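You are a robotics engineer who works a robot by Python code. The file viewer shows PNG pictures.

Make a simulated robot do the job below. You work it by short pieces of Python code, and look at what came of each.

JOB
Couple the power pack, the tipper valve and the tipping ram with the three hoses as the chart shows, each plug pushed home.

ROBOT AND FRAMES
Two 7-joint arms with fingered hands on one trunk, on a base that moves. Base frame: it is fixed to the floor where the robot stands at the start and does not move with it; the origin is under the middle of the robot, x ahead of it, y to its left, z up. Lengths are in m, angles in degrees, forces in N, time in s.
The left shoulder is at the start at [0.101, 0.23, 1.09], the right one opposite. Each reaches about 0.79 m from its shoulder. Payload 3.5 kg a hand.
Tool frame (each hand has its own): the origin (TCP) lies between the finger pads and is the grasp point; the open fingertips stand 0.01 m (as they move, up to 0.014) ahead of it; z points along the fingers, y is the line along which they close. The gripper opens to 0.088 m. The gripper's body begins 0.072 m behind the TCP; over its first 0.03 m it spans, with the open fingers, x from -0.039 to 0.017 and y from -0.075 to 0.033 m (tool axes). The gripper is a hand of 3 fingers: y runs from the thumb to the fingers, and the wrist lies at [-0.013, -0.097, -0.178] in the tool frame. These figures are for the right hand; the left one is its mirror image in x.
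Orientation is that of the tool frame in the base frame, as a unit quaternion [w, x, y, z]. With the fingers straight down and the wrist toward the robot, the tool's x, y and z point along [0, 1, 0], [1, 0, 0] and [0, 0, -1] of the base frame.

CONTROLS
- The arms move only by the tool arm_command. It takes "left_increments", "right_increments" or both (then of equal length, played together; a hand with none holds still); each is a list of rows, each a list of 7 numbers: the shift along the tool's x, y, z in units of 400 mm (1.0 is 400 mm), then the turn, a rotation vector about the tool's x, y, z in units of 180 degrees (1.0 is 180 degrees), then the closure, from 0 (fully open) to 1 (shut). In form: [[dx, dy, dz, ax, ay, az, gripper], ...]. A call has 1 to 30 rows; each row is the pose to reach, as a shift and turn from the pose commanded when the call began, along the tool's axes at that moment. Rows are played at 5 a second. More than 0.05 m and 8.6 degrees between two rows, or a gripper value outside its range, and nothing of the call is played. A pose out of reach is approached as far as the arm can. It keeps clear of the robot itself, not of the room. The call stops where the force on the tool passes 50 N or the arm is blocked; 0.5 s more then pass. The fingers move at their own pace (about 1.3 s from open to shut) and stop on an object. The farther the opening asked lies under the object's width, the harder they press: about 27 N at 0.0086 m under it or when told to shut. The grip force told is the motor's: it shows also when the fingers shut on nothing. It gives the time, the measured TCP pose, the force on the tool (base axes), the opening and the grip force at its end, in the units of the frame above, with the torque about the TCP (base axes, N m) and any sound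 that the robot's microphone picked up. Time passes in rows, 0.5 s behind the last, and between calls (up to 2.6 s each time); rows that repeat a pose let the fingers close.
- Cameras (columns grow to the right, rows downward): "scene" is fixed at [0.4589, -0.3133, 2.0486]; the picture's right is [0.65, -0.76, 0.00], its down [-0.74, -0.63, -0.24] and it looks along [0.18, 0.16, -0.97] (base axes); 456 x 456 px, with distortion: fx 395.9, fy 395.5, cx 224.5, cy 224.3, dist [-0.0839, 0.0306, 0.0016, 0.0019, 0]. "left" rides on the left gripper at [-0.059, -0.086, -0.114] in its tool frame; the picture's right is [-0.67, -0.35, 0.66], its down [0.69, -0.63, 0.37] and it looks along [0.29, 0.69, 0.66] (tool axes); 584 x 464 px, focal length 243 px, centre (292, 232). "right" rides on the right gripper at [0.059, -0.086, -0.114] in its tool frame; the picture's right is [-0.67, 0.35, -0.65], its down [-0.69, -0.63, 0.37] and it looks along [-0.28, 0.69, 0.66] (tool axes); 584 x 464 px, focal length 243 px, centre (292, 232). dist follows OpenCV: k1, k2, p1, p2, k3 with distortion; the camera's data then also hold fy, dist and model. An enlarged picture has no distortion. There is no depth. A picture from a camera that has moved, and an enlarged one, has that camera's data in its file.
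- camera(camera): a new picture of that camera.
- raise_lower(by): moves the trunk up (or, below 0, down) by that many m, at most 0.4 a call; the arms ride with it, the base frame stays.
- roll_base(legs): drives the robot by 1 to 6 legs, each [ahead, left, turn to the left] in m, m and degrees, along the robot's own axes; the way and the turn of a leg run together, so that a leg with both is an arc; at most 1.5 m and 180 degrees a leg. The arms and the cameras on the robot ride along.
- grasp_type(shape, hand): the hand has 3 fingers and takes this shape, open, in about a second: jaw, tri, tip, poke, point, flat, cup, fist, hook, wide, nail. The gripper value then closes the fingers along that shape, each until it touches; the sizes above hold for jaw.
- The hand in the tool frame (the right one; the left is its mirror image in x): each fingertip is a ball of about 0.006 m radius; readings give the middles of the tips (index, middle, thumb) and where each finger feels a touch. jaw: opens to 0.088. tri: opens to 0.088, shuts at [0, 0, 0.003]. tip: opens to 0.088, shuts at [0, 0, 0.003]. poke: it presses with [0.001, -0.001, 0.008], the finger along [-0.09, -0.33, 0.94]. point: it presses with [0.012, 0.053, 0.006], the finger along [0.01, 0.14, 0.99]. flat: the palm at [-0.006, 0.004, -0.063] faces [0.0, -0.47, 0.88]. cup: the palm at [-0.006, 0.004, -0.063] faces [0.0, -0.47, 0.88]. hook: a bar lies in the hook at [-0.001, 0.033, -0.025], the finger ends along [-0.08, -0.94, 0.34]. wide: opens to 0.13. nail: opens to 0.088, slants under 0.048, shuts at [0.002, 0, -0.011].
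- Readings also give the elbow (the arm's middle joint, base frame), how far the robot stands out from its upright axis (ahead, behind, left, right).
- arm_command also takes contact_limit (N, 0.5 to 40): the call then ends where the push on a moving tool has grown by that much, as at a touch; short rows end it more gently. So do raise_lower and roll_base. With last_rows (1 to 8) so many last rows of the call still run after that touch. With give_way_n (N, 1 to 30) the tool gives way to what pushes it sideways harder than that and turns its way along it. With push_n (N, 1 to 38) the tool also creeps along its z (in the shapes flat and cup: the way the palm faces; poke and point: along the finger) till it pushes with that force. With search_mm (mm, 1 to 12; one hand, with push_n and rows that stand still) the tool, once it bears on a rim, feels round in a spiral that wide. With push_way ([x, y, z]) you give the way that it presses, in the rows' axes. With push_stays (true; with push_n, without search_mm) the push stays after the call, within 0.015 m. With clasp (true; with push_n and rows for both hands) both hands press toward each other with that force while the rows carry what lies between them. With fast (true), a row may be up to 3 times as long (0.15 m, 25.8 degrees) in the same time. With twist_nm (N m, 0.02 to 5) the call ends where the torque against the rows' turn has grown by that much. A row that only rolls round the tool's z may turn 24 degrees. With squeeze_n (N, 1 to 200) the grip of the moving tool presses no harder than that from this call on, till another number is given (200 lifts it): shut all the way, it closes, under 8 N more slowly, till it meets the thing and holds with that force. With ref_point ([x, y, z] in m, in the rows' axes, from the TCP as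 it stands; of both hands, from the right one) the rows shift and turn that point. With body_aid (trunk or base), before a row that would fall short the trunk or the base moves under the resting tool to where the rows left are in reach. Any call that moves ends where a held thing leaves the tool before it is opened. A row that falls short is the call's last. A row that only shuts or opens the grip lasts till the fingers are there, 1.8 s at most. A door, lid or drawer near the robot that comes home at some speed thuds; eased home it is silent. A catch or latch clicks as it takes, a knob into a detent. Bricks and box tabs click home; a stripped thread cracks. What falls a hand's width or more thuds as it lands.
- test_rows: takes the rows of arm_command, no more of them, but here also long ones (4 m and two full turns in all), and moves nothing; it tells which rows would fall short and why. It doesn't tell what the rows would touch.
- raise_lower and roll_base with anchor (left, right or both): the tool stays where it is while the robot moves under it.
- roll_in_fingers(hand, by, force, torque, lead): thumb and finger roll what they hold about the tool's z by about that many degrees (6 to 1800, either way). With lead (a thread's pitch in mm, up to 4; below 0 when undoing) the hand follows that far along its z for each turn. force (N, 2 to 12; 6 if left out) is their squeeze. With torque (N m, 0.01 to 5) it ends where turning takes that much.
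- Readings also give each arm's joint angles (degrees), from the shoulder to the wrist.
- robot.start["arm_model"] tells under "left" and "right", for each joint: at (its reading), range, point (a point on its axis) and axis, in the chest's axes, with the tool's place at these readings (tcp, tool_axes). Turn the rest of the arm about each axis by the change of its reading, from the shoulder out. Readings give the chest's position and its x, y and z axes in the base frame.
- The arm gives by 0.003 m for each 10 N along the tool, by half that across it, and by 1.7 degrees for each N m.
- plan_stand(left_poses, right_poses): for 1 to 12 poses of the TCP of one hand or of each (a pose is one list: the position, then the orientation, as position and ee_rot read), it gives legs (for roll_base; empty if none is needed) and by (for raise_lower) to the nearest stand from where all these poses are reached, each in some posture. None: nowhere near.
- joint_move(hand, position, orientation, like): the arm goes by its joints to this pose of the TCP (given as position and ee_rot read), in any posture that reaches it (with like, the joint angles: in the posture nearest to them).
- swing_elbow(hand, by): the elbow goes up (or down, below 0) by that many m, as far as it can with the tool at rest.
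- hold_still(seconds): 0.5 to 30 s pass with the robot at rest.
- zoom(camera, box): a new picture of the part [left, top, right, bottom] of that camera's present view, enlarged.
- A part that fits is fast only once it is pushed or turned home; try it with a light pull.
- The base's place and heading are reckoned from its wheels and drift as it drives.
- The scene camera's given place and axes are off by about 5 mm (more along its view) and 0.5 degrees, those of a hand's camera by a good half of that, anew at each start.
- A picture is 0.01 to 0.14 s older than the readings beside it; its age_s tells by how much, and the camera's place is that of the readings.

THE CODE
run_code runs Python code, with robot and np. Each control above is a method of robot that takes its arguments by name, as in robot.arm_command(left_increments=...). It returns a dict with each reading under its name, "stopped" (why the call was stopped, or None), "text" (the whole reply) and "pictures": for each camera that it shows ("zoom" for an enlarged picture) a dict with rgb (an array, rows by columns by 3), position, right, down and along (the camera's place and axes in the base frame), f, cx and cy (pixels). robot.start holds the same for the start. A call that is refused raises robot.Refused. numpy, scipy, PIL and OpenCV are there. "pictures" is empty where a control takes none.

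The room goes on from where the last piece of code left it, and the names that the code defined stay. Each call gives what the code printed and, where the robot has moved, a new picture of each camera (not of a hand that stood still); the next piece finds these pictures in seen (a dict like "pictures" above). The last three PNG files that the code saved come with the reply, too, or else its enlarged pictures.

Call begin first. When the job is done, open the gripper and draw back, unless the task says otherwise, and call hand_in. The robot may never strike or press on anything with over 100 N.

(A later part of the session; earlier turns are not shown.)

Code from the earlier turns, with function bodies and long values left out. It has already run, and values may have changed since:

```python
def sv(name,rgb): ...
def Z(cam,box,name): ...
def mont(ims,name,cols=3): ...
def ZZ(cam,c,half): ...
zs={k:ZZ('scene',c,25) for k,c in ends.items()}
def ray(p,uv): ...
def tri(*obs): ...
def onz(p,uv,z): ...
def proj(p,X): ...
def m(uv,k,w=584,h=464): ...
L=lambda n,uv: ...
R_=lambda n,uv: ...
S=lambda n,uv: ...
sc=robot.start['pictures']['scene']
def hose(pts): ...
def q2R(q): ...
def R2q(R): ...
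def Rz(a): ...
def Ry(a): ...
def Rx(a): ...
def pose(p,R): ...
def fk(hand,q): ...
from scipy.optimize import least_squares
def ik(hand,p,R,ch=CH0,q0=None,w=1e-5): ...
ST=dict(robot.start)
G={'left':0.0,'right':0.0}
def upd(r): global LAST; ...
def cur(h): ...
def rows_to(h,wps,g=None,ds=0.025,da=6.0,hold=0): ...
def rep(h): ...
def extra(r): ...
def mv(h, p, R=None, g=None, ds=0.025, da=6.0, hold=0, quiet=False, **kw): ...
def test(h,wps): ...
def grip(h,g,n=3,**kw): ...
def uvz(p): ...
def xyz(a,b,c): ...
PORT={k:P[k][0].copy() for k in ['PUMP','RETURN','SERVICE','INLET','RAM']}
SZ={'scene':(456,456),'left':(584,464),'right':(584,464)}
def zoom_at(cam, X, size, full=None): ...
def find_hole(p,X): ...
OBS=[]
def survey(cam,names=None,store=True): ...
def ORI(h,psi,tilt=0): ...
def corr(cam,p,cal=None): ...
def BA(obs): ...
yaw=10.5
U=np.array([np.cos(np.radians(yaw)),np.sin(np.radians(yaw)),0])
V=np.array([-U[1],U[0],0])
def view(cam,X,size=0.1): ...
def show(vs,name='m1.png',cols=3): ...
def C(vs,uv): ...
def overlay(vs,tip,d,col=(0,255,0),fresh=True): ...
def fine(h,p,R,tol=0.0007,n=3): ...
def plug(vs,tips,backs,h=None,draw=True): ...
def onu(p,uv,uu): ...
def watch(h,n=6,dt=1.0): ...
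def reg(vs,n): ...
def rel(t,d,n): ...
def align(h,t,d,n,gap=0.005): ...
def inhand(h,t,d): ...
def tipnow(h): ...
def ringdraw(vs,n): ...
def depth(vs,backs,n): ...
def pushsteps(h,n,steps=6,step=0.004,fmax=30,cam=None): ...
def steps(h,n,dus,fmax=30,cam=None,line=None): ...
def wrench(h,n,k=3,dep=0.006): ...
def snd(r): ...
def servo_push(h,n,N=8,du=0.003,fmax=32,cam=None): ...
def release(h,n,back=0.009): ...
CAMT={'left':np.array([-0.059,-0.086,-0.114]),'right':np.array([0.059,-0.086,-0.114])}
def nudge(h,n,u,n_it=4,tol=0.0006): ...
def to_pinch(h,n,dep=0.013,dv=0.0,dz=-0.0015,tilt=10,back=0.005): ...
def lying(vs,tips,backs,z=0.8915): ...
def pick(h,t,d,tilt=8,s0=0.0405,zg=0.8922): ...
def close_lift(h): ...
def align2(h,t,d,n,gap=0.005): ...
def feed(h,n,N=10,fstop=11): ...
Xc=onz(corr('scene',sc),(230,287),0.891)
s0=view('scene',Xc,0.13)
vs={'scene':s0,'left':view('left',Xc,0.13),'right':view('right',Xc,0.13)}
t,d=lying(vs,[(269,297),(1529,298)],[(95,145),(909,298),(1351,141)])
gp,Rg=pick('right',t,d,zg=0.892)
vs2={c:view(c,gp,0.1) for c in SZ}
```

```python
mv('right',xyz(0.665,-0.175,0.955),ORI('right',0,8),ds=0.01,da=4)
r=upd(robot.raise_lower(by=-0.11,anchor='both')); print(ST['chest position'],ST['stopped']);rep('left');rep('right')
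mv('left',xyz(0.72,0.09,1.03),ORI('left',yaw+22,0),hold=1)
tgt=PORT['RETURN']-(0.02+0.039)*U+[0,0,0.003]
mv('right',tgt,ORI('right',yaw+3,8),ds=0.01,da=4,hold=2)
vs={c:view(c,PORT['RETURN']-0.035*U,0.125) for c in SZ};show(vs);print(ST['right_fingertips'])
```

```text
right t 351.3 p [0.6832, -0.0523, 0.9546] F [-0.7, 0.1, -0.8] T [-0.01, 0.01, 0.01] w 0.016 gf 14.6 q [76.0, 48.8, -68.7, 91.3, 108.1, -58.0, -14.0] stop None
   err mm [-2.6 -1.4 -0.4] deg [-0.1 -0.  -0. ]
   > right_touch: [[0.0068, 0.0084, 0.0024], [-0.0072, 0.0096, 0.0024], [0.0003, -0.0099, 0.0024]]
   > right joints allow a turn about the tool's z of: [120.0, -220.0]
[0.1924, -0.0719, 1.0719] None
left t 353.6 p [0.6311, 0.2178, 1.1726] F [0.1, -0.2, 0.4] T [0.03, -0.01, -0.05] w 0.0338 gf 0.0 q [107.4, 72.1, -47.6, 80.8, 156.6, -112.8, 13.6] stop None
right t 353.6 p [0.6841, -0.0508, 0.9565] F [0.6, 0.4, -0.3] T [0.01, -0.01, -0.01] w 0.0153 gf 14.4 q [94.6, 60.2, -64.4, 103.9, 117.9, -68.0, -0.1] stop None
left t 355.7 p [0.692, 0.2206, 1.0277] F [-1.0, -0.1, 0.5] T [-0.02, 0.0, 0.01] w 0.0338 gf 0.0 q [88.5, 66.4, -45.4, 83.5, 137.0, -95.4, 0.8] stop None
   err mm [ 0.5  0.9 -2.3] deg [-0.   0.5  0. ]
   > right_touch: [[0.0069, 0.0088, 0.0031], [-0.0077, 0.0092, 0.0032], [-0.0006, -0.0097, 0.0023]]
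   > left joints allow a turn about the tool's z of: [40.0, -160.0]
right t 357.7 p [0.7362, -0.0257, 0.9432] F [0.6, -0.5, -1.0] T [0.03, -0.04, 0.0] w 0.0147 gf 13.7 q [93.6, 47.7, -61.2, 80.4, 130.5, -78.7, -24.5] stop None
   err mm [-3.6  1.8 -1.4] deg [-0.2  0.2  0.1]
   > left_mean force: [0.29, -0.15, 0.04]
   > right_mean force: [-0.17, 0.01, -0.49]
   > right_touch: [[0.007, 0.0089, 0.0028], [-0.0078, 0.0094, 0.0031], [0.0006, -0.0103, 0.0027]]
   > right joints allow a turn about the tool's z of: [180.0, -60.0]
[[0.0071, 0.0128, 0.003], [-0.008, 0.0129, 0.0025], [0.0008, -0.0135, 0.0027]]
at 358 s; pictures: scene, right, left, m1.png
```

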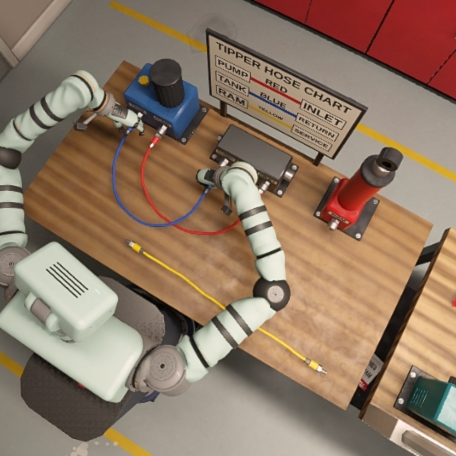

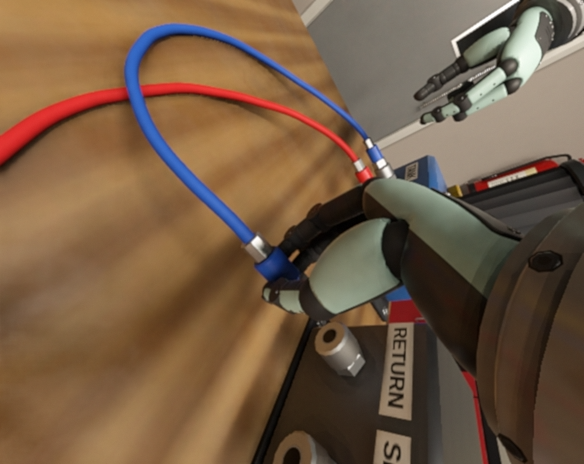

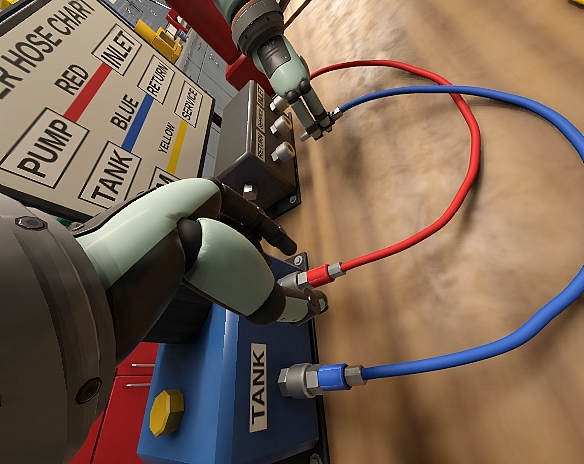

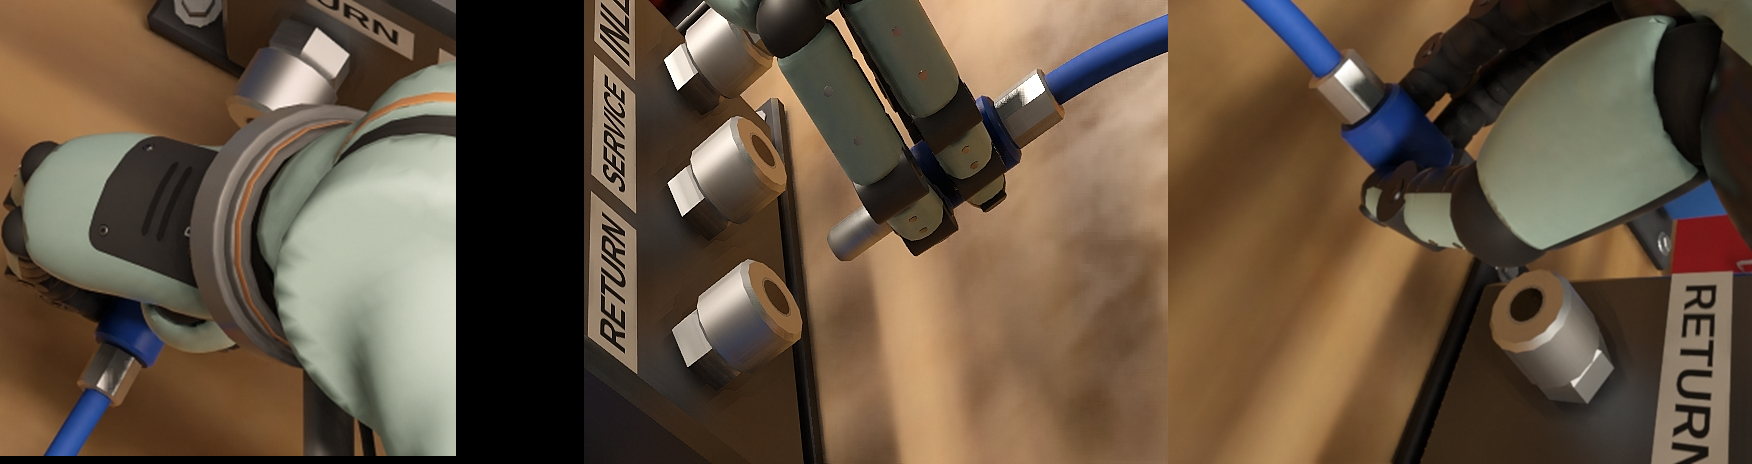

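```python
reg(vs,'RETURN')
Rl=ORI('left',yaw+35,10); pl=xyz(0.665,-0.0,1.27)-Rl@CAMT['left'];print(uvz(pl))
mv('left',xyz(0.71,0.04,1.15),ORI('left',yaw+30,5),quiet=True)
mv('left',pl,Rl,hold=2)
v2={'left':view('left',PORT['RETURN']-0.035*U,0.125)};reg(v2,'RETURN');vs['left2']=v2['left'];show({'a':v2['left']},'m1.png',1)
```

```text
scene no hole
left shift mm [-0.4 -0.4]
right shift mm [-1.1 -0.8]
[ 0.7781 -0.0258  1.168 ]
left t 361.9 p [0.7697, 0.1158, 1.1694] F [1.3, -0.1, 0.0] T [0.0, 0.01, 0.04] w 0.0338 gf 0.1 q [117.2, 45.1, -53.8, 59.3, 122.8, -100.8, 17.3] stop None
   err mm [-0.1 -0.7  1.4] deg [ 0.4 -0.4 -0.3]
   > left_mean force: [0.37, -0.2, -0.19]
   > right_mean force: [-0.02, -0.22, -0.83]
   > right_touch: [[0.0069, 0.0095, 0.003], [-0.0074, 0.0096, 0.0035], [0.0, -0.0107, 0.0022]]
   > left joints allow a turn about the tool's z of: [30.0, -120.0]
left shift mm [-0.2 -0.2]
at 362 s; pictures: scene, left, m1.png
```

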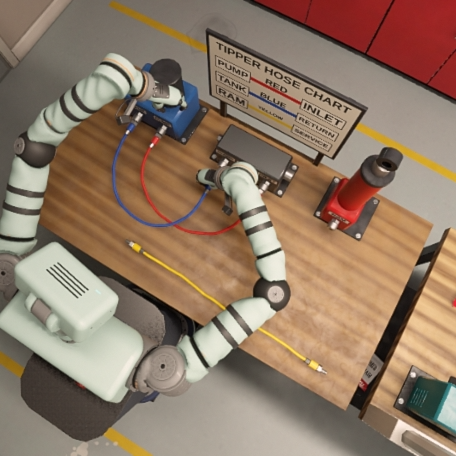

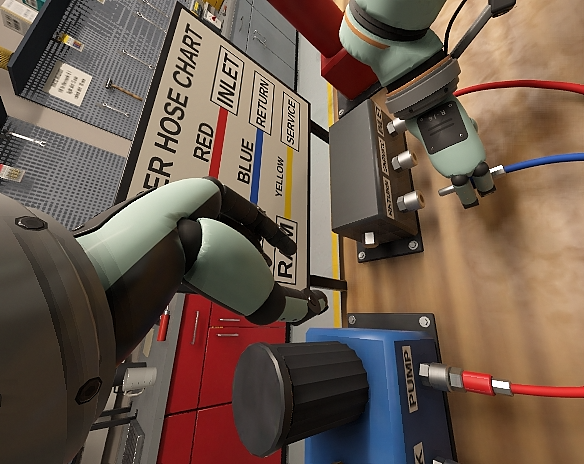

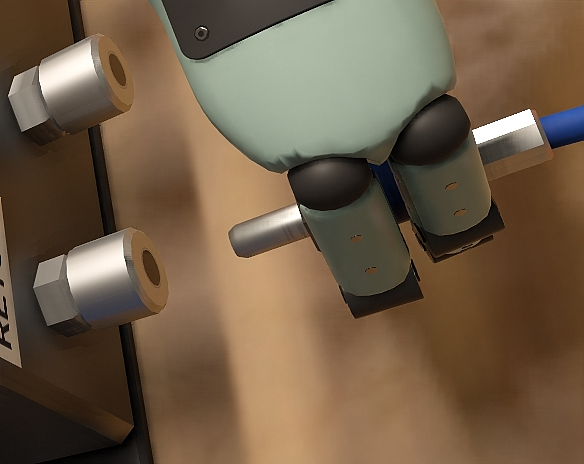

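```python
t,d=plug(vs,[(835,249),(233,464+243)],[(94,394),(1052,91),(1326,65),(546,464+134)],'right',draw=False);rel(t,d,'RETURN')
align2('right',t,d,'RETURN')
va=view('left',PORT['RETURN']-0.015*U,0.07)
mv('left',xyz(0.71,0.04,1.15),ORI('left',yaw+30,5),quiet=True)
mv('left',xyz(0.72,0.08,1.03),ORI('left',yaw+22,0),hold=2)
vs={'left':view('left',PORT['RETURN']-0.015*U,0.07),'left2':va};reg(vs,'RETURN');overlay(vs,*tipnow('right'));show(vs)
```

```text
tip [ 0.775  -0.0191  0.9438] [ 0.7585 -0.16    0.9438] [0.0643 0.0643] back [ 0.7079 -0.0334  0.9409] [0.9514 0.8661 1.3602 0.9409] len 0.0687 yaw 12.1 pitch 2.4
 in hand: tip [-0.0377 -0.0015  0.0039] dir [-0.995  -0.0346  0.0933]
tip rel. to RETURN mm (u,v,z) [-22.8   1.8   2.3] yaw err 1.6 pitch 2.4
tip rel. to RETURN mm (u,v,z) [-3.9  1.5  0.1] yaw err -0.4 pitch -0.0
right t 366.5 p [0.7563, -0.0224, 0.942] F [0.0, 0.3, -0.2] T [-0.01, 0.04, -0.02] w 0.015 gf 13.8 q [94.8, 44.3, -61.3, 72.0, 133.6, -82.2, -25.9] stop None
left t 370.2 p [0.698, 0.2081, 1.0278] F [0.0, -0.1, -0.2] T [-0.01, 0.02, 0.02] w 0.0338 gf 0.0 q [88.6, 64.2, -44.4, 83.0, 135.3, -95.7, 2.5] stop None
   err mm [ 4.6 -1.8 -2.2] deg [-0.3  0.3  0.4]
   > left_mean force: [-0.09, 0.24, 0.06]
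   > right_mean force: [-0.15, -0.08, -0.75]
   > right_touch: [[0.0069, 0.009, 0.0027], [-0.008, 0.0087, 0.0032], [0.0001, -0.0099, 0.0018]]
   > left joints allow a turn about the tool's z of: [40.0, -160.0]
left shift mm [ 1.  -1.9]
left2 shift mm [-0.2 -0.7]
at 370 s; pictures: scene, right, left, m1.png
```

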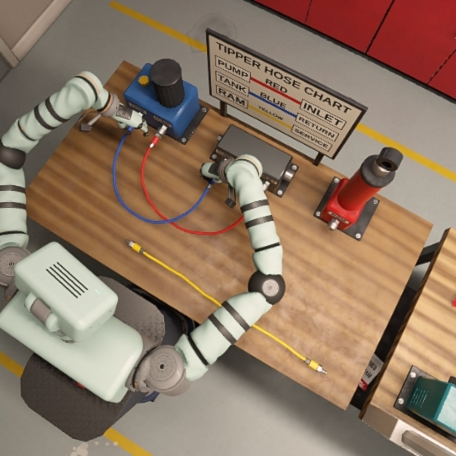

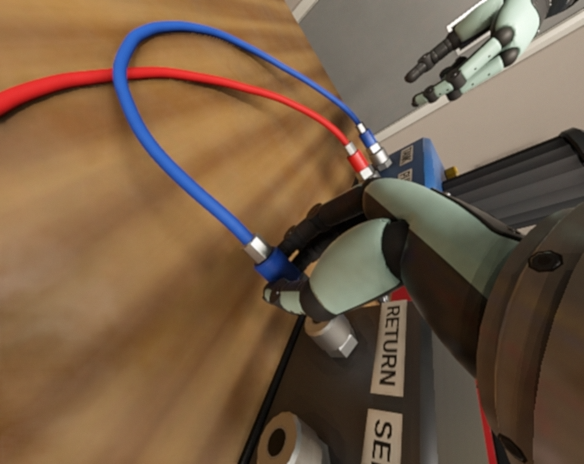

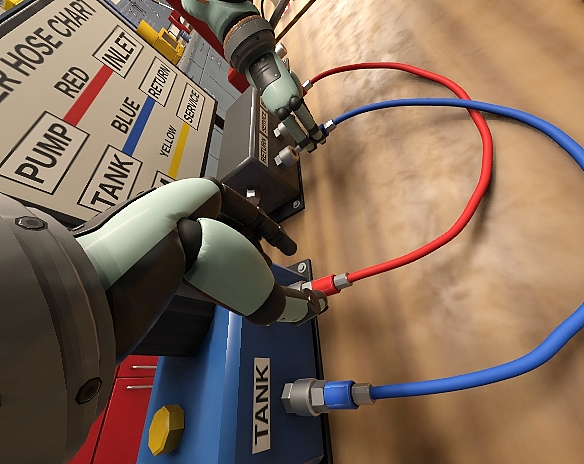

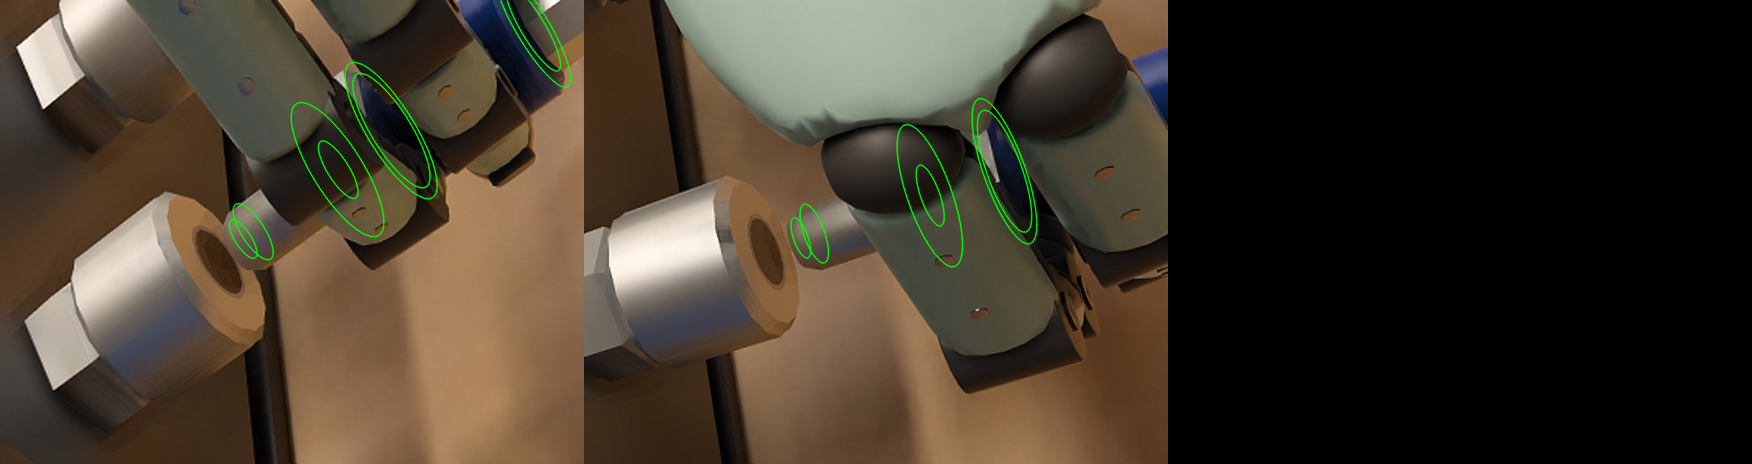

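```python
t2,e=tri(C(vs,(236,245)),C(vs,(799,243)));t,d=tipnow('right');print(uvz(t2-t)*1000,e);rel(t2,d,'RETURN')
inhand('right',t+0.7*(t2-t),d)
nudge('right','RETURN',-0.003,n_it=2)
feed('right','RETURN')
```

```text
[0.5262 1.2066 0.759 ] [0.4004 0.4004]
tip rel. to RETURN mm (u,v,z) [-4.9  1.1  1.4] yaw err -0.4 pitch -0.0
tip rel. to RETURN mm (u,v,z) [-4.1 -0.2 -0. ] yaw err -0.4 pitch -0.0
0 tip [-0.2 -0.4  1.4] F [-0.1  0.1 -0.9] 0.0149
1 tip [4.2 0.6 1.3] F [-0.4  0.7 -1.3] 0.0155
2 tip [4.9 1.8 1. ] F [-2.1 -0.5 -1.1] 0.0156
3 tip [ 7.8  1.3 -0.3] F [-5.8  0.6 -0.8] 0.0156
4 tip [ 9.   1.1 -0.4] F [-9.4  0.5 -1.2] 0.0157
5 tip [12.6 -1.2  0.8] F [-10.1   0.9  -1.7] 0.0157
6 tip [15.8  0.6 -0.3] F [-8.3  0.9 -0.5] 0.0157
7 tip [18.8 -0.4  0.3] F [-10.1   0.8  -1.2] 0.0156
at 382 s; pictures: scene, right, m1.png
```

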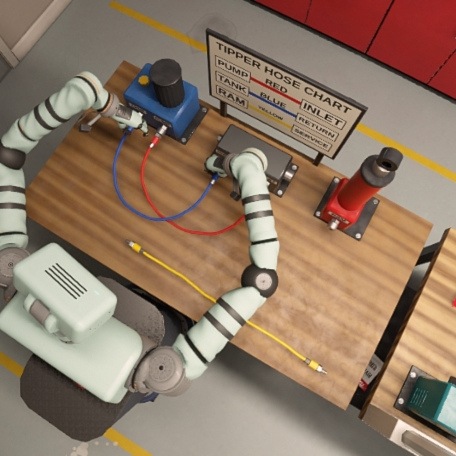

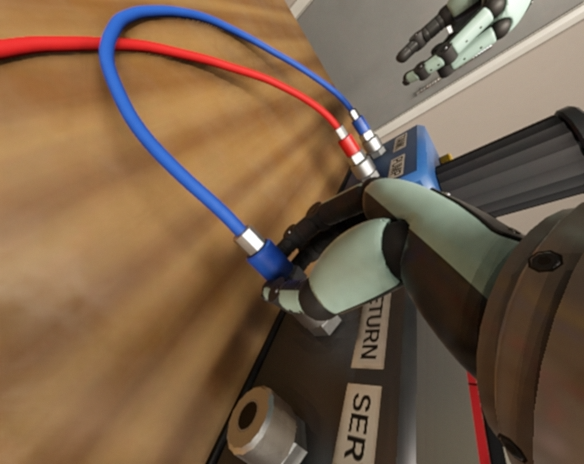

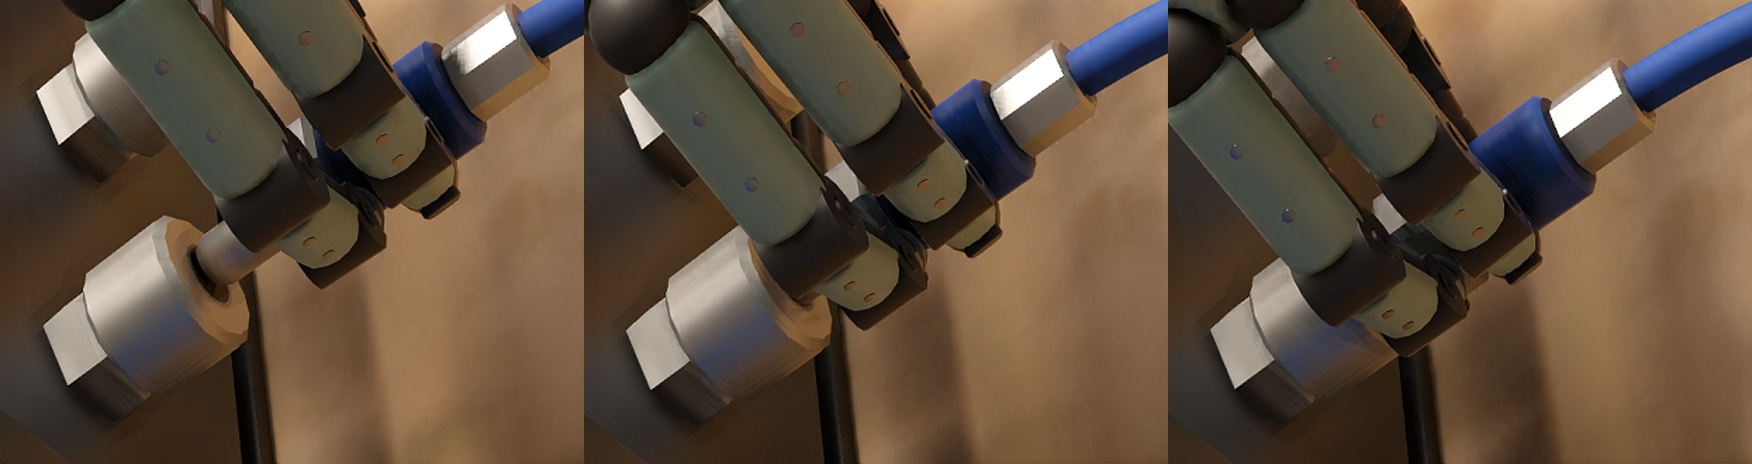

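```python
to_pinch('right','RETURN',dep=0.012,back=0.003)
vs={c:view(c,PORT['RETURN']-0.025*U,0.10) for c in SZ};show(vs)
```

```text
right t 382.7 p [0.7766, -0.0201, 0.942] F [-2.8, 0.6, 1.1] T [0.0, 0.02, 0.03] w 0.0164 gf 8.5 q [95.7, 40.6, -60.5, 63.2, 135.0, -85.3, -29.6] stop None
right t 384.4 p [0.7778, -0.0214, 0.9409] F [-0.1, 1.0, 0.4] T [-0.01, -0.01, 0.0] w 0.0332 gf 0.1 q [95.7, 40.7, -60.5, 63.2, 135.0, -85.3, -29.7] stop None
   tips [[0.0077, 0.022, 0.0032], [-0.0078, 0.0228, 0.0034], [-0.0005, -0.0226, 0.0024]]
   > left_mean force: [0.14, -0.06, 0.22]
   > right_mean force: [-0.59, -0.03, 0.26]
   > right joints allow a turn about the tool's z of: [180.0, -30.0]
right t 386.2 p [0.7632, -0.0243, 1.0013] F [-0.1, -0.5, 0.5] T [0.02, 0.02, -0.02] w 0.0332 gf 0.0 q [100.9, 43.6, -59.4, 66.1, 139.3, -90.5, -23.0] stop None
right t 389.0 p [0.7631, -0.0243, 1.0012] F [-0.5, 0.5, -0.5] T [-0.02, 0.03, -0.01] w 0.0288 gf 0.2 q [100.9, 43.6, -59.4, 66.2, 139.2, -90.4, -23.0] stop None
   tips [[-0.0004, 0.0194, 0.0031], [-0.0069, -0.0033, -0.0399], [0.0001, -0.0208, 0.0033]]
   > left_mean force: [-0.16, -0.02, 0.02]
   > right_mean force: [0.08, -0.05, -0.1]
   > right joints allow a turn about the tool's z of: [180.0, -40.0]
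pinch err [-0.3 -0.3 -1.5]
right t 395.9 p [0.7497, -0.0263, 0.9419] F [1.0, -0.8, 2.5] T [0.0, -0.01, -0.01] w 0.0095 gf 18.5 q [94.1, 48.2, -61.7, 80.8, 126.6, -75.6, -23.0] stop None
   tips [[0.0004, 0.0101, 0.0032], [-0.0069, -0.0021, -0.0466], [0.0, -0.0087, 0.0011]]
   > left_mean force: [0.16, -0.08, 0.21]
   > right_mean force: [0.39, -0.29, 0.42]
   > right_touch: [[0.0013, 0.0062, 0.0036], -, [-0.0002, -0.0061, 0.0039]]
   > right joints allow a turn about the tool's z of: [170.0, -70.0]
at 396 s; pictures: scene, right, m1.png
```

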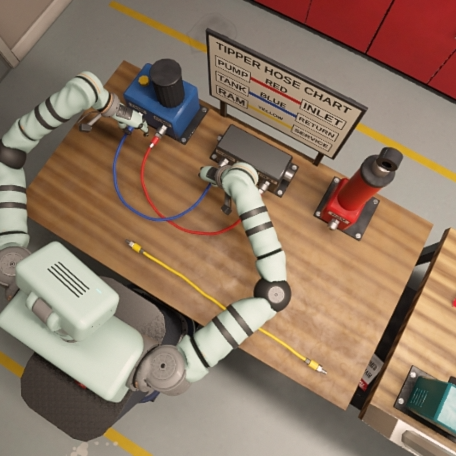

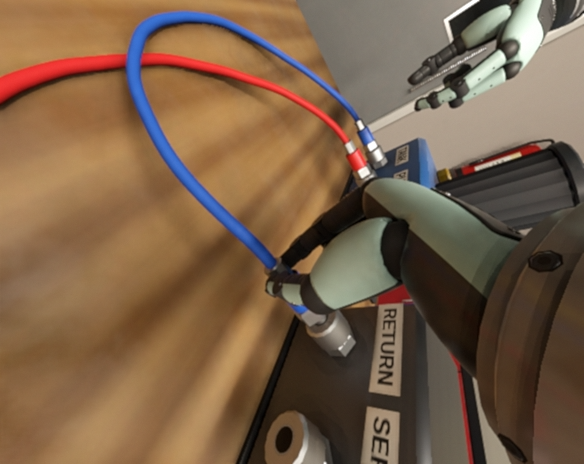

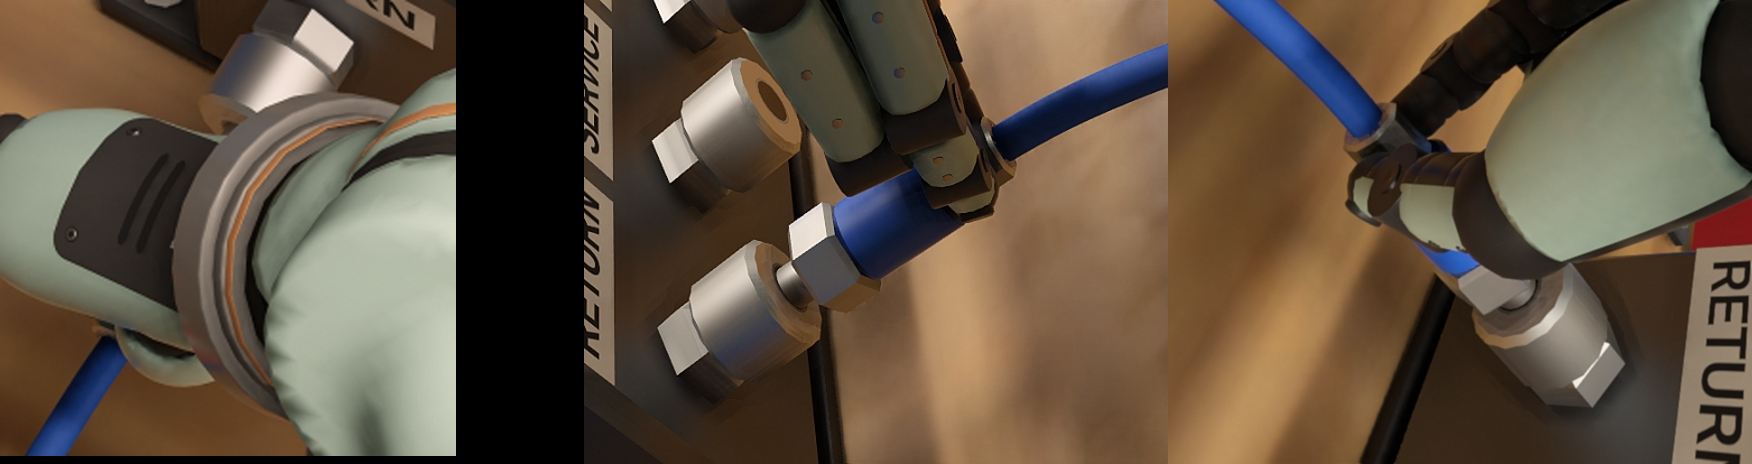

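```python
servo_push('right','RETURN',9,du=0.003,fmax=36)
```

```text
0 tcp [-47.8   0.1   1. ] F [-3.1  0.  -0.1] M [ 0.02 -0.01  0.01] w 0.0095
1 tcp [-47.2   0.2   2.4] F [-8.7  0.5  0.5] M [-0.02  0.02  0.01] w 0.0085
2 tcp [-45.8   1.3   2. ] F [-12.8   0.3   1.3] M [0.02 0.09 0.03] w 0.0084
3 tcp [-42.9   1.7   1.9] F [-18.    0.9   1.6] M [-0.01  0.15  0.09] w 0.0095
4 tcp [-42.6   0.7   4.3] F [-24.9   1.6   1.1] M [-0.02  0.04  0.07] w 0.0099
5 tcp [-40.9   1.3   3.1] F [-29.6   1.9   0.4] M [0.   0.01 0.16] w 0.01
   SOUND ['heard: snap']
6 tcp [-37.    0.9   4.7] F [-26.5   2.3   1.3] M [-0.02  0.01  0.09] w 0.0101
at 409 s; pictures: scene, right, m1.png
```

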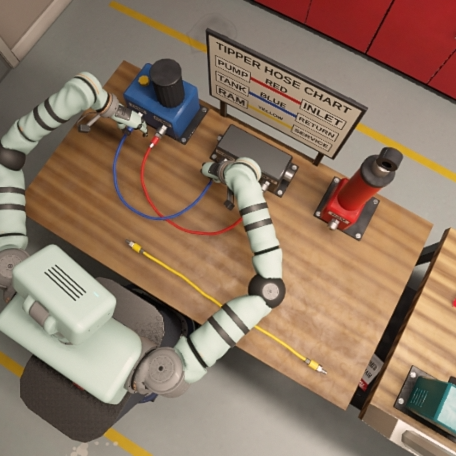

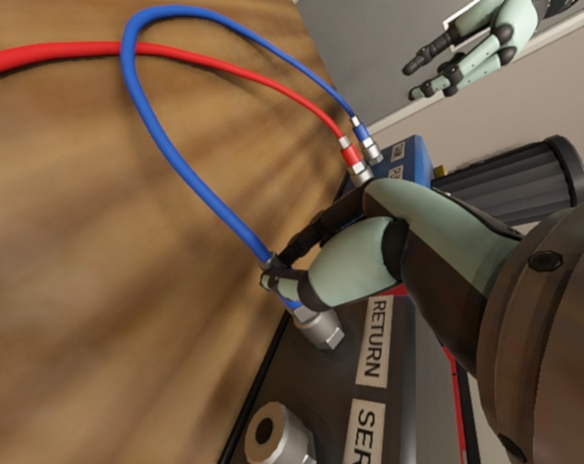

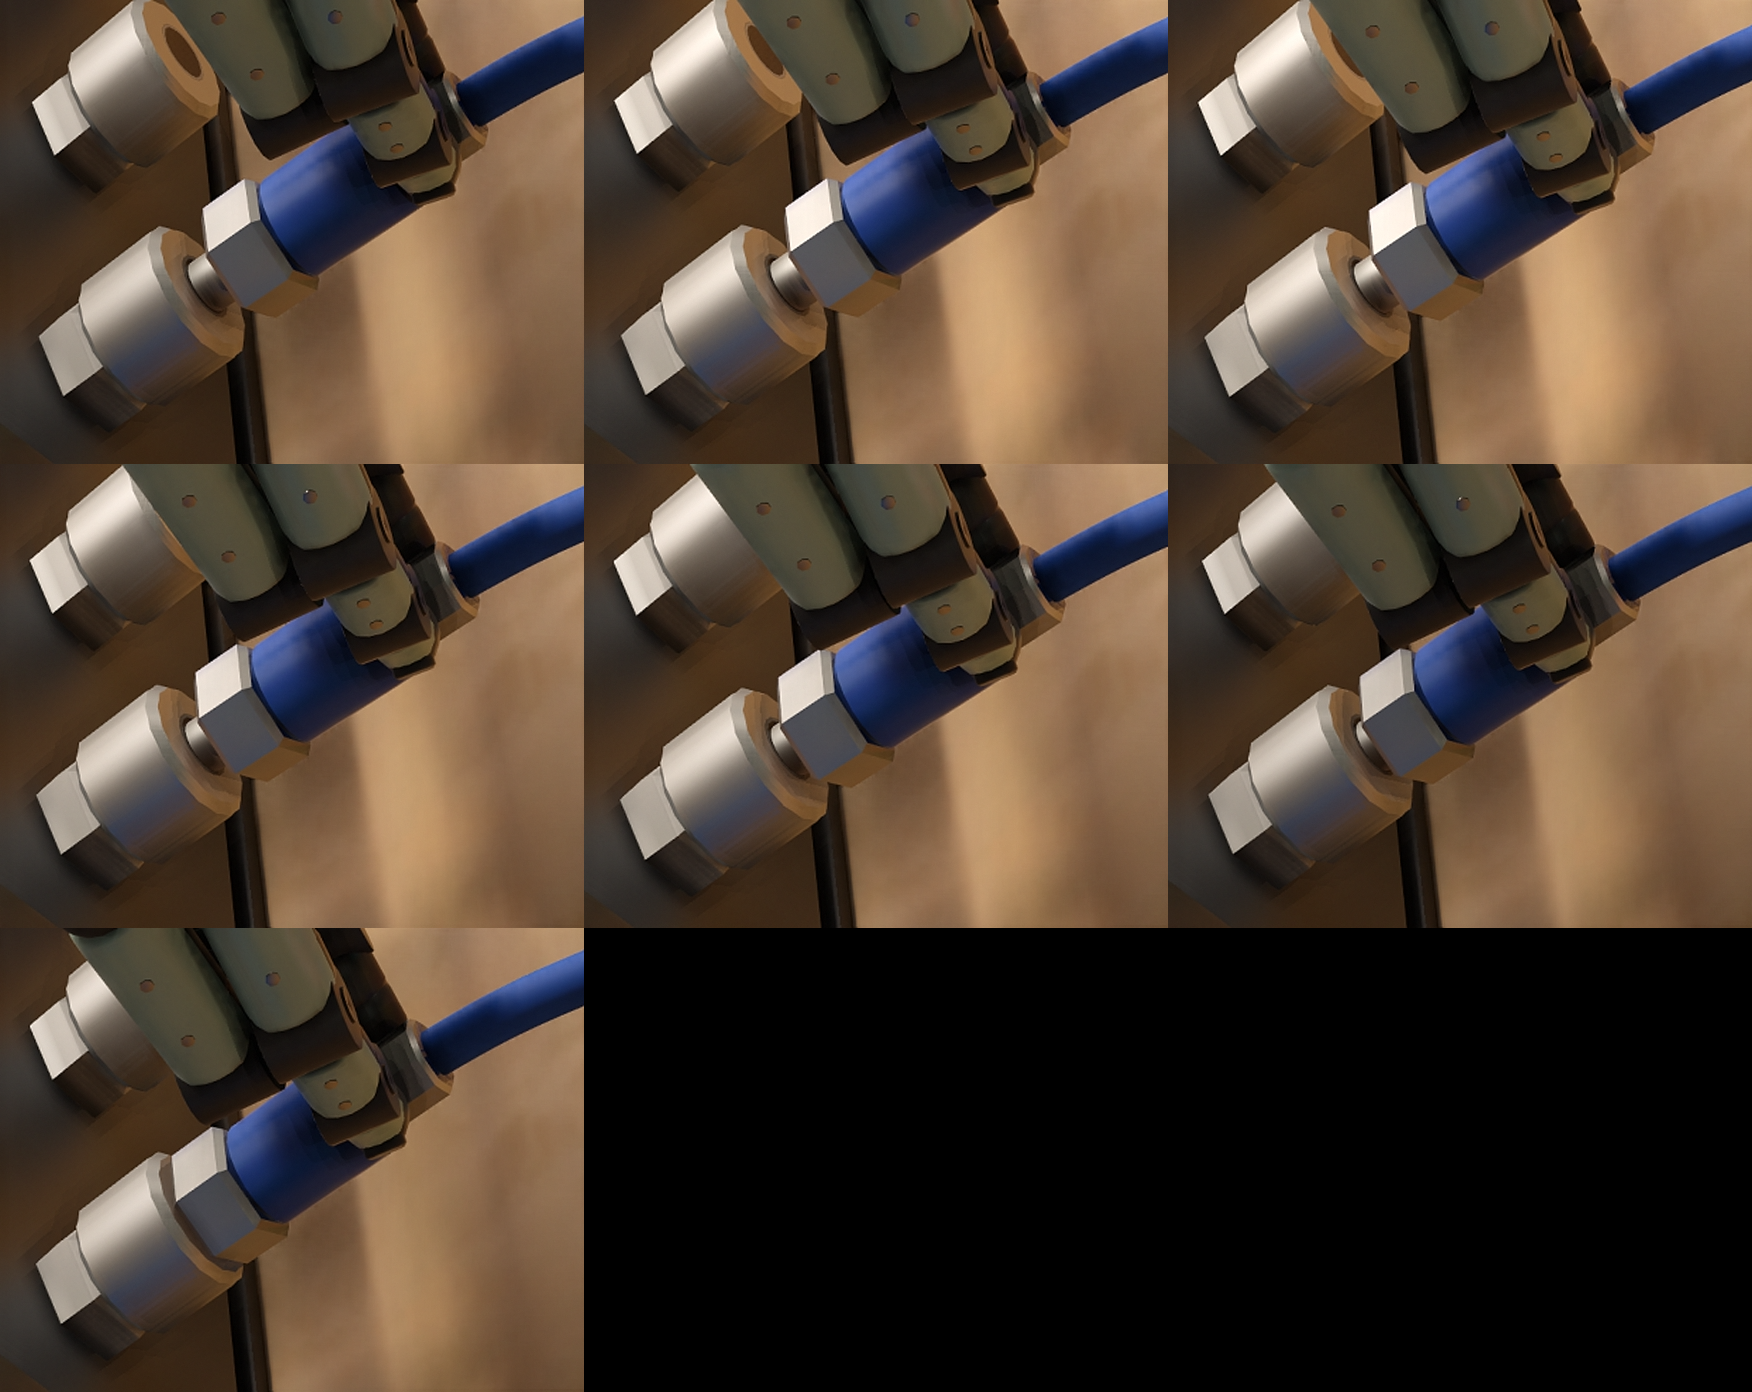

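```python
release('right','RETURN',back=0.009)
v1=view('left',PORT['RETURN']-0.02*U,0.08)
mv('right',xyz(0.62,-0.33,1.08),ORI('right',-45,5),quiet=True)
mv('left',xyz(0.60,0.08,1.08),ORI('left',75,8),quiet=True)
r=upd(robot.roll_base(legs=[[-0.115,0,0],[0,-0.18,0]]));print(ST['robot x, y, heading'],ST['stopped']);rep('left');rep('right')
print(uvz(np.r_[ST['robot x, y, heading'][:2],0]))
n0=len(OBS);STAND=1
ims=survey('left',['SERVICE','RAM'])+survey('right',['SERVICE','RAM'])+survey('scene',['SERVICE','RAM'])
mont(ims,'m2.png',6);show({'x':v1},cols=1)
```

```text
right t 410.1 p [0.7599, -0.0246, 0.9455] F [-9.2, -1.5, 4.6] T [0.0, 0.03, 0.07] w 0.0101 gf 8.3 q [94.4, 46.4, -61.1, 76.5, 127.8, -77.3, -25.1] stop None
right t 413.1 p [0.7582, -0.0235, 0.9448] F [0.2, 0.0, -0.4] T [0.0, 0.0, 0.04] w 0.0347 gf 0.0 q [94.5, 46.9, -61.0, 77.6, 127.6, -77.2, -24.4] stop None
   tips [[0.0, 0.0229, 0.0023], [-0.0073, -0.0029, -0.041], [0.0002, -0.024, 0.0027]]
   > left_mean force: [0.09, -0.11, -0.12]
   > right_mean force: [-0.86, -0.09, 0.58]
   > right joints allow a turn about the tool's z of: [170.0, -60.0]
right t 414.9 p [0.7488, -0.0272, 1.0034] F [-0.3, 0.5, 0.2] T [-0.02, 0.02, 0.0] w 0.0347 gf 0.0 q [100.0, 48.9, -59.8, 78.4, 132.7, -82.7, -19.4] stop None
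[0.0593, -0.275, 9.4] None
left t 422.7 p [0.4896, -0.0113, 1.0817] F [0.4, 0.4, 0.1] T [0.02, 0.0, -0.03] w 0.0338 gf 0.1 q [105.5, 84.6, -53.1, 126.2, 121.0, -99.9, 73.4] stop None
right t 422.7 p [0.5801, -0.4093, 1.0792] F [-0.3, 0.3, 0.1] T [0.02, 0.01, 0.0] w 0.0347 gf 0.1 q [109.4, 90.8, -64.0, 118.4, 123.9, -82.8, 45.1] stop None
[ 0.0082 -0.2812  0.    ]
at 423 s; pictures: scene, right, left, m2.png, m1.png
```

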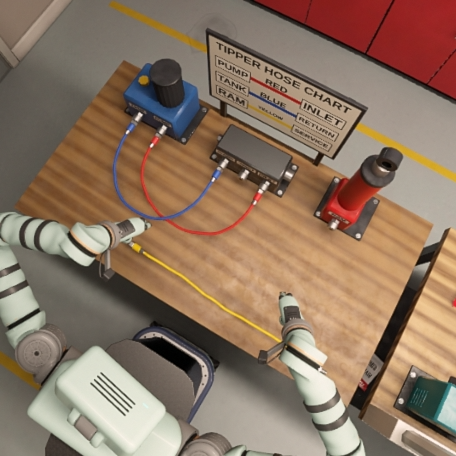

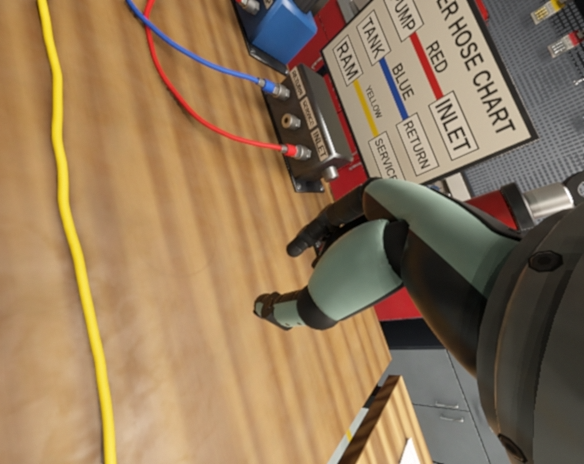

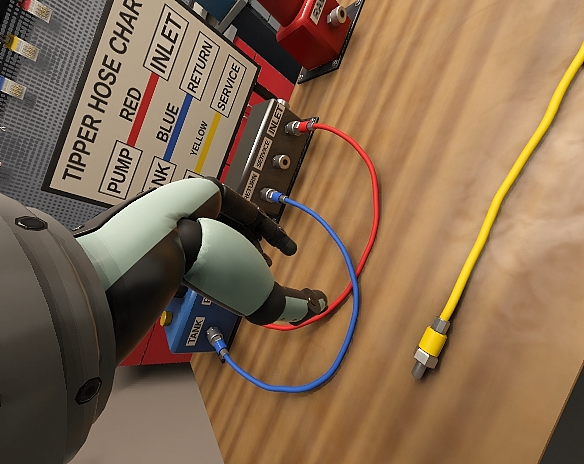

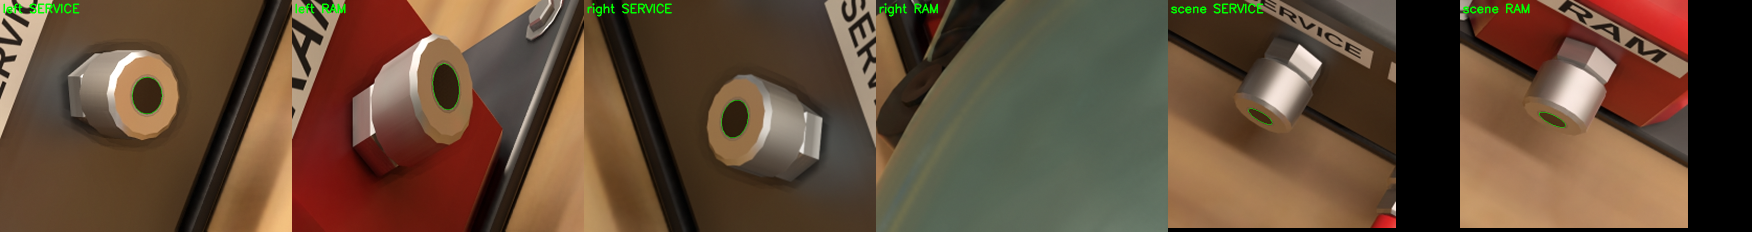

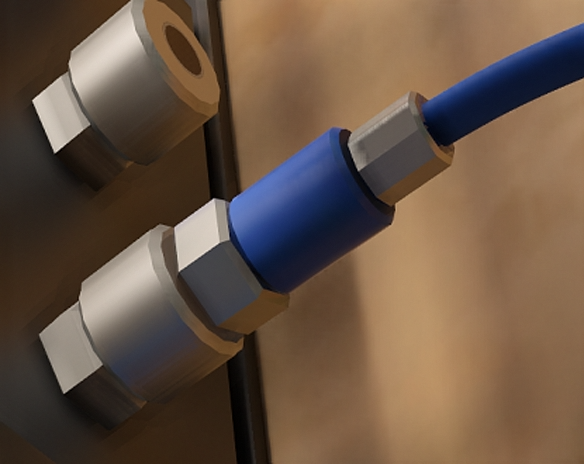

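```python
corr0=corr; WT=[np.eye(3),np.zeros(3)]
def corr(cam,p,cal=None):
    q=corr0(cam,p,cal)
    if cam=='scene':
        q['position']=WT[0]@q['position']+WT[1]
        for k in('right','down','along'): q[k]=WT[0]@q[k]
    return q
def rereg(obs):
    global U,V,yaw
    obs=[o for o in obs if o['cam']!='scene']; c0=PORT['INLET'].copy()
    def T(x): 
        R=Rz(x[2]); return R,c0-R@c0+[x[0]/1000,x[1]/1000,0]
    def f(x):
        R,t=T(x); r=[]
        for o in obs:
            oo,d=ray(corr(o['cam'],o['p']),o['uv']); r+=list(np.cross(R@PORT[o['n']]+t-oo,d)*1000)
        return np.r_[r,x[0]/10,x[1]/10,x[2]/0.3]
    s=least_squares(f,np.zeros(3)); R,t=T(s.x); print('drift mm,mm,deg',s.x,'res',np.linalg.norm(s.fun[:-3].reshape(-1,3),axis=1))
    for n in PORT: PORT[n]=R@PORT[n]+t
    WT[1]=R@WT[1]+t; WT[0]=R@WT[0]; yaw+=s.x[2]; U=R@U; V=R@V
upd(robot.grasp_type(shape='tri',hand='left')); G['left']=0; grip('left',0.5,2)
mv('right',xyz(0.52,-0.45,1.08),ORI('right',-70,5),quiet=True,hold=1); survey('right',['SERVICE','RAM'])
Xc=onz(corr('scene',sc),(135,247),0.891); s0=view('scene',Xc,0.13)
mv('left',Xc+[0,0,0.08]-0.02*V,ORI('left',98,8),hold=2); survey('left',['SERVICE','RAM'])
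rereg(OBS[n0:])
vs={'scene':corr('scene',zs['yL']),'left':view('left',Xc,0.13),'right':view('right',Xc,0.13),'s':view('scene',Xc,0.13)};show(vs)
```

```text
left t 425.2 p [0.4887, -0.0082, 1.0809] F [0.4, 0.4, 0.9] T [0.01, 0.01, -0.01] w 0.045 gf 0.1 q [105.5, 84.6, -53.1, 126.2, 120.9, -99.8, 73.4] stop None
   tips [[-0.0067, 0.0282, 0.0037], [0.0068, 0.0282, 0.004], [0.0001, -0.0288, 0.0028]]
   > left_mean force: [-0.06, 0.12, 0.09]
   > right_mean force: [-0.04, 0.16, -0.02]
   > left joints allow a turn about the tool's z of: [70.0, -100.0]
left t 428.6 p [0.4599, 0.0052, 0.972] F [-0.6, 0.3, 0.0] T [0.01, 0.0, 0.04] w 0.0441 gf 0.0 q [99.7, 84.8, -65.7, 142.6, 104.5, -106.3, 112.3] stop None
   err mm [-0.4 -0.1  1. ] deg [ 0.1 -0.1 -0.1]
   > left_mean force: [-0.1, 0.51, -0.22]
   > right_mean force: [0.11, -0.38, -0.33]
   > left joints allow a turn about the tool's z of: [120.0, -40.0]
drift mm,mm,deg [-0.407  -2.4306 -0.1089] res [1.3991 0.9023 1.8265 0.9225 1.2937]
at 429 s; pictures: scene, right, left, m1.png
```

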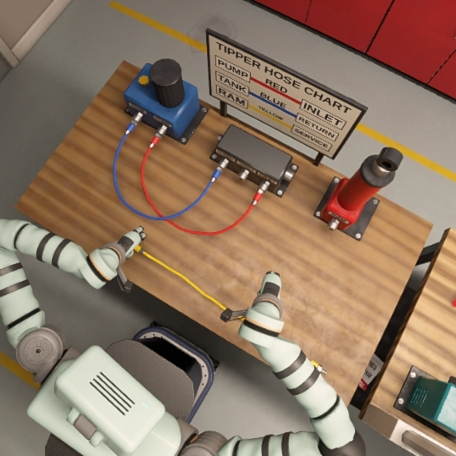

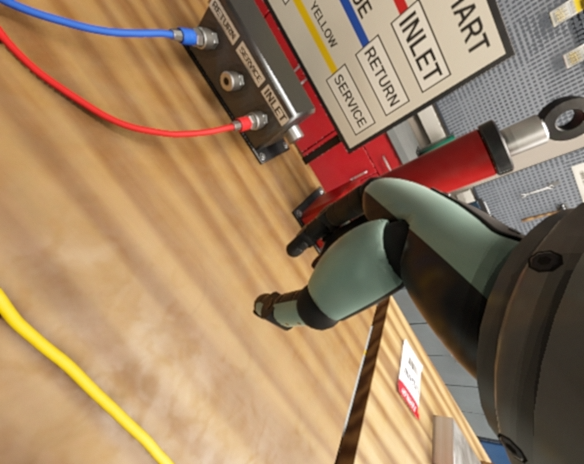

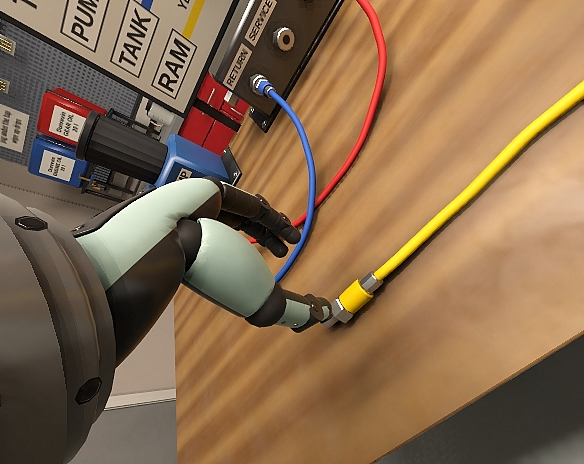

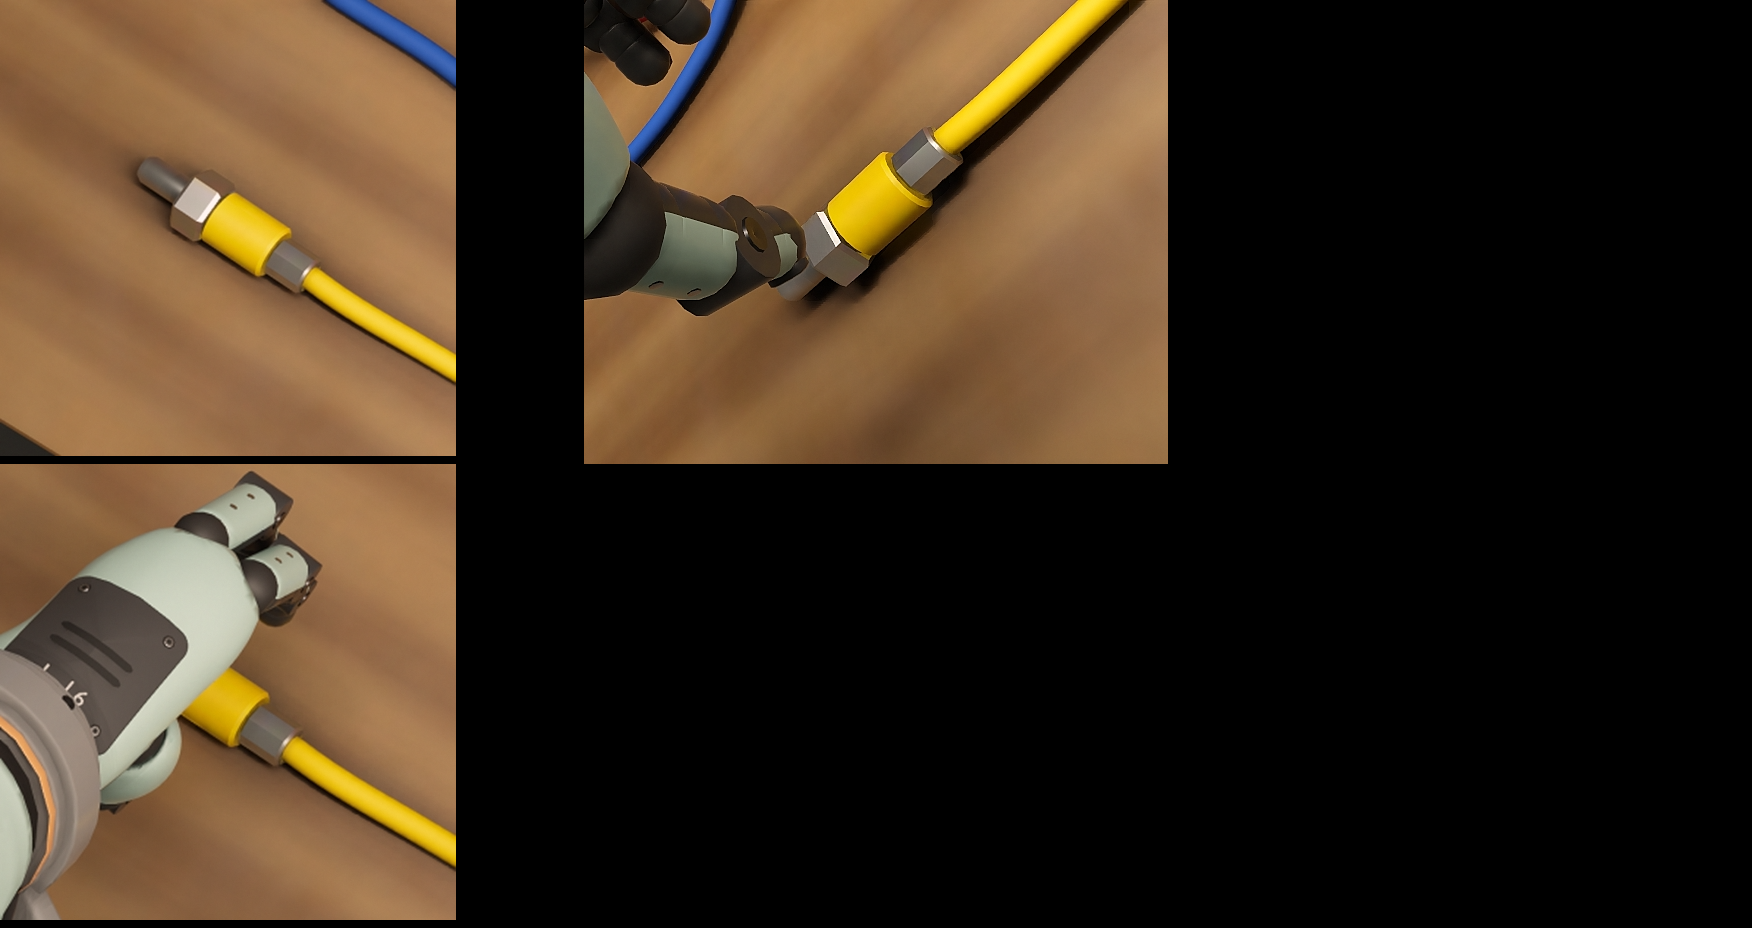

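```python
t,d=lying(vs,[(142,168),(788,290)],[(309,279),(946,146),(290,750)])
r=test('left',[(t-0.04*d+[0,0,0.02],ORI('left',np.degrees(np.arctan2(d[1],d[0])),8)),(t-0.04*d,ORI('left',np.degrees(np.arctan2(d[1],d[0])),8))])
if 'every row is in reach' in r['text']:
    gp,Rg=pick('left',t,d,zg=0.8925,s0=0.041)
```

```text
back [ 0.4611 -0.0089  0.8946] [0.6536 1.6501 0.9965] tips [[0.4523 0.058  0.8946]
 [0.4523 0.058  0.8946]] len 0.06745579899242843 psi 97.45300816500324
every row is in reach
left fingertips at the last pose, as now bent (base frame): [[0.487, 0.016, 0.888], [0.485, 0.03, 0.89], [0.43, 0.015, 0.89]]
left t 430.3 p [0.4594, 0.0171, 0.9086] F [0.6, 0.7, 0.3] T [-0.02, -0.03, 0.01] w 0.0441 gf 0.0 q [79.5, 82.3, -58.9, 144.1, 90.4, -105.8, 111.4] stop None
   err mm [ 1.9 -1.3 -3.9] deg [ 0.3  0.4 -0.1]
   > left_mean force: [0.07, 0.1, -0.11]
   > right_mean force: [0.04, -0.19, -0.53]
   > left joints allow a turn about the tool's z of: [130.0, -30.0]
left t 433.9 p [0.4569, 0.0181, 0.8931] F [0.6, -0.2, 0.8] T [0.01, -0.02, 0.03] w 0.0441 gf 0.2 q [62.9, 76.4, -43.1, 144.2, 89.9, -115.0, 111.2] stop None
pick err [-0.6 -0.3  0.6]
at 434 s; pictures: scene, left, m2.png
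```

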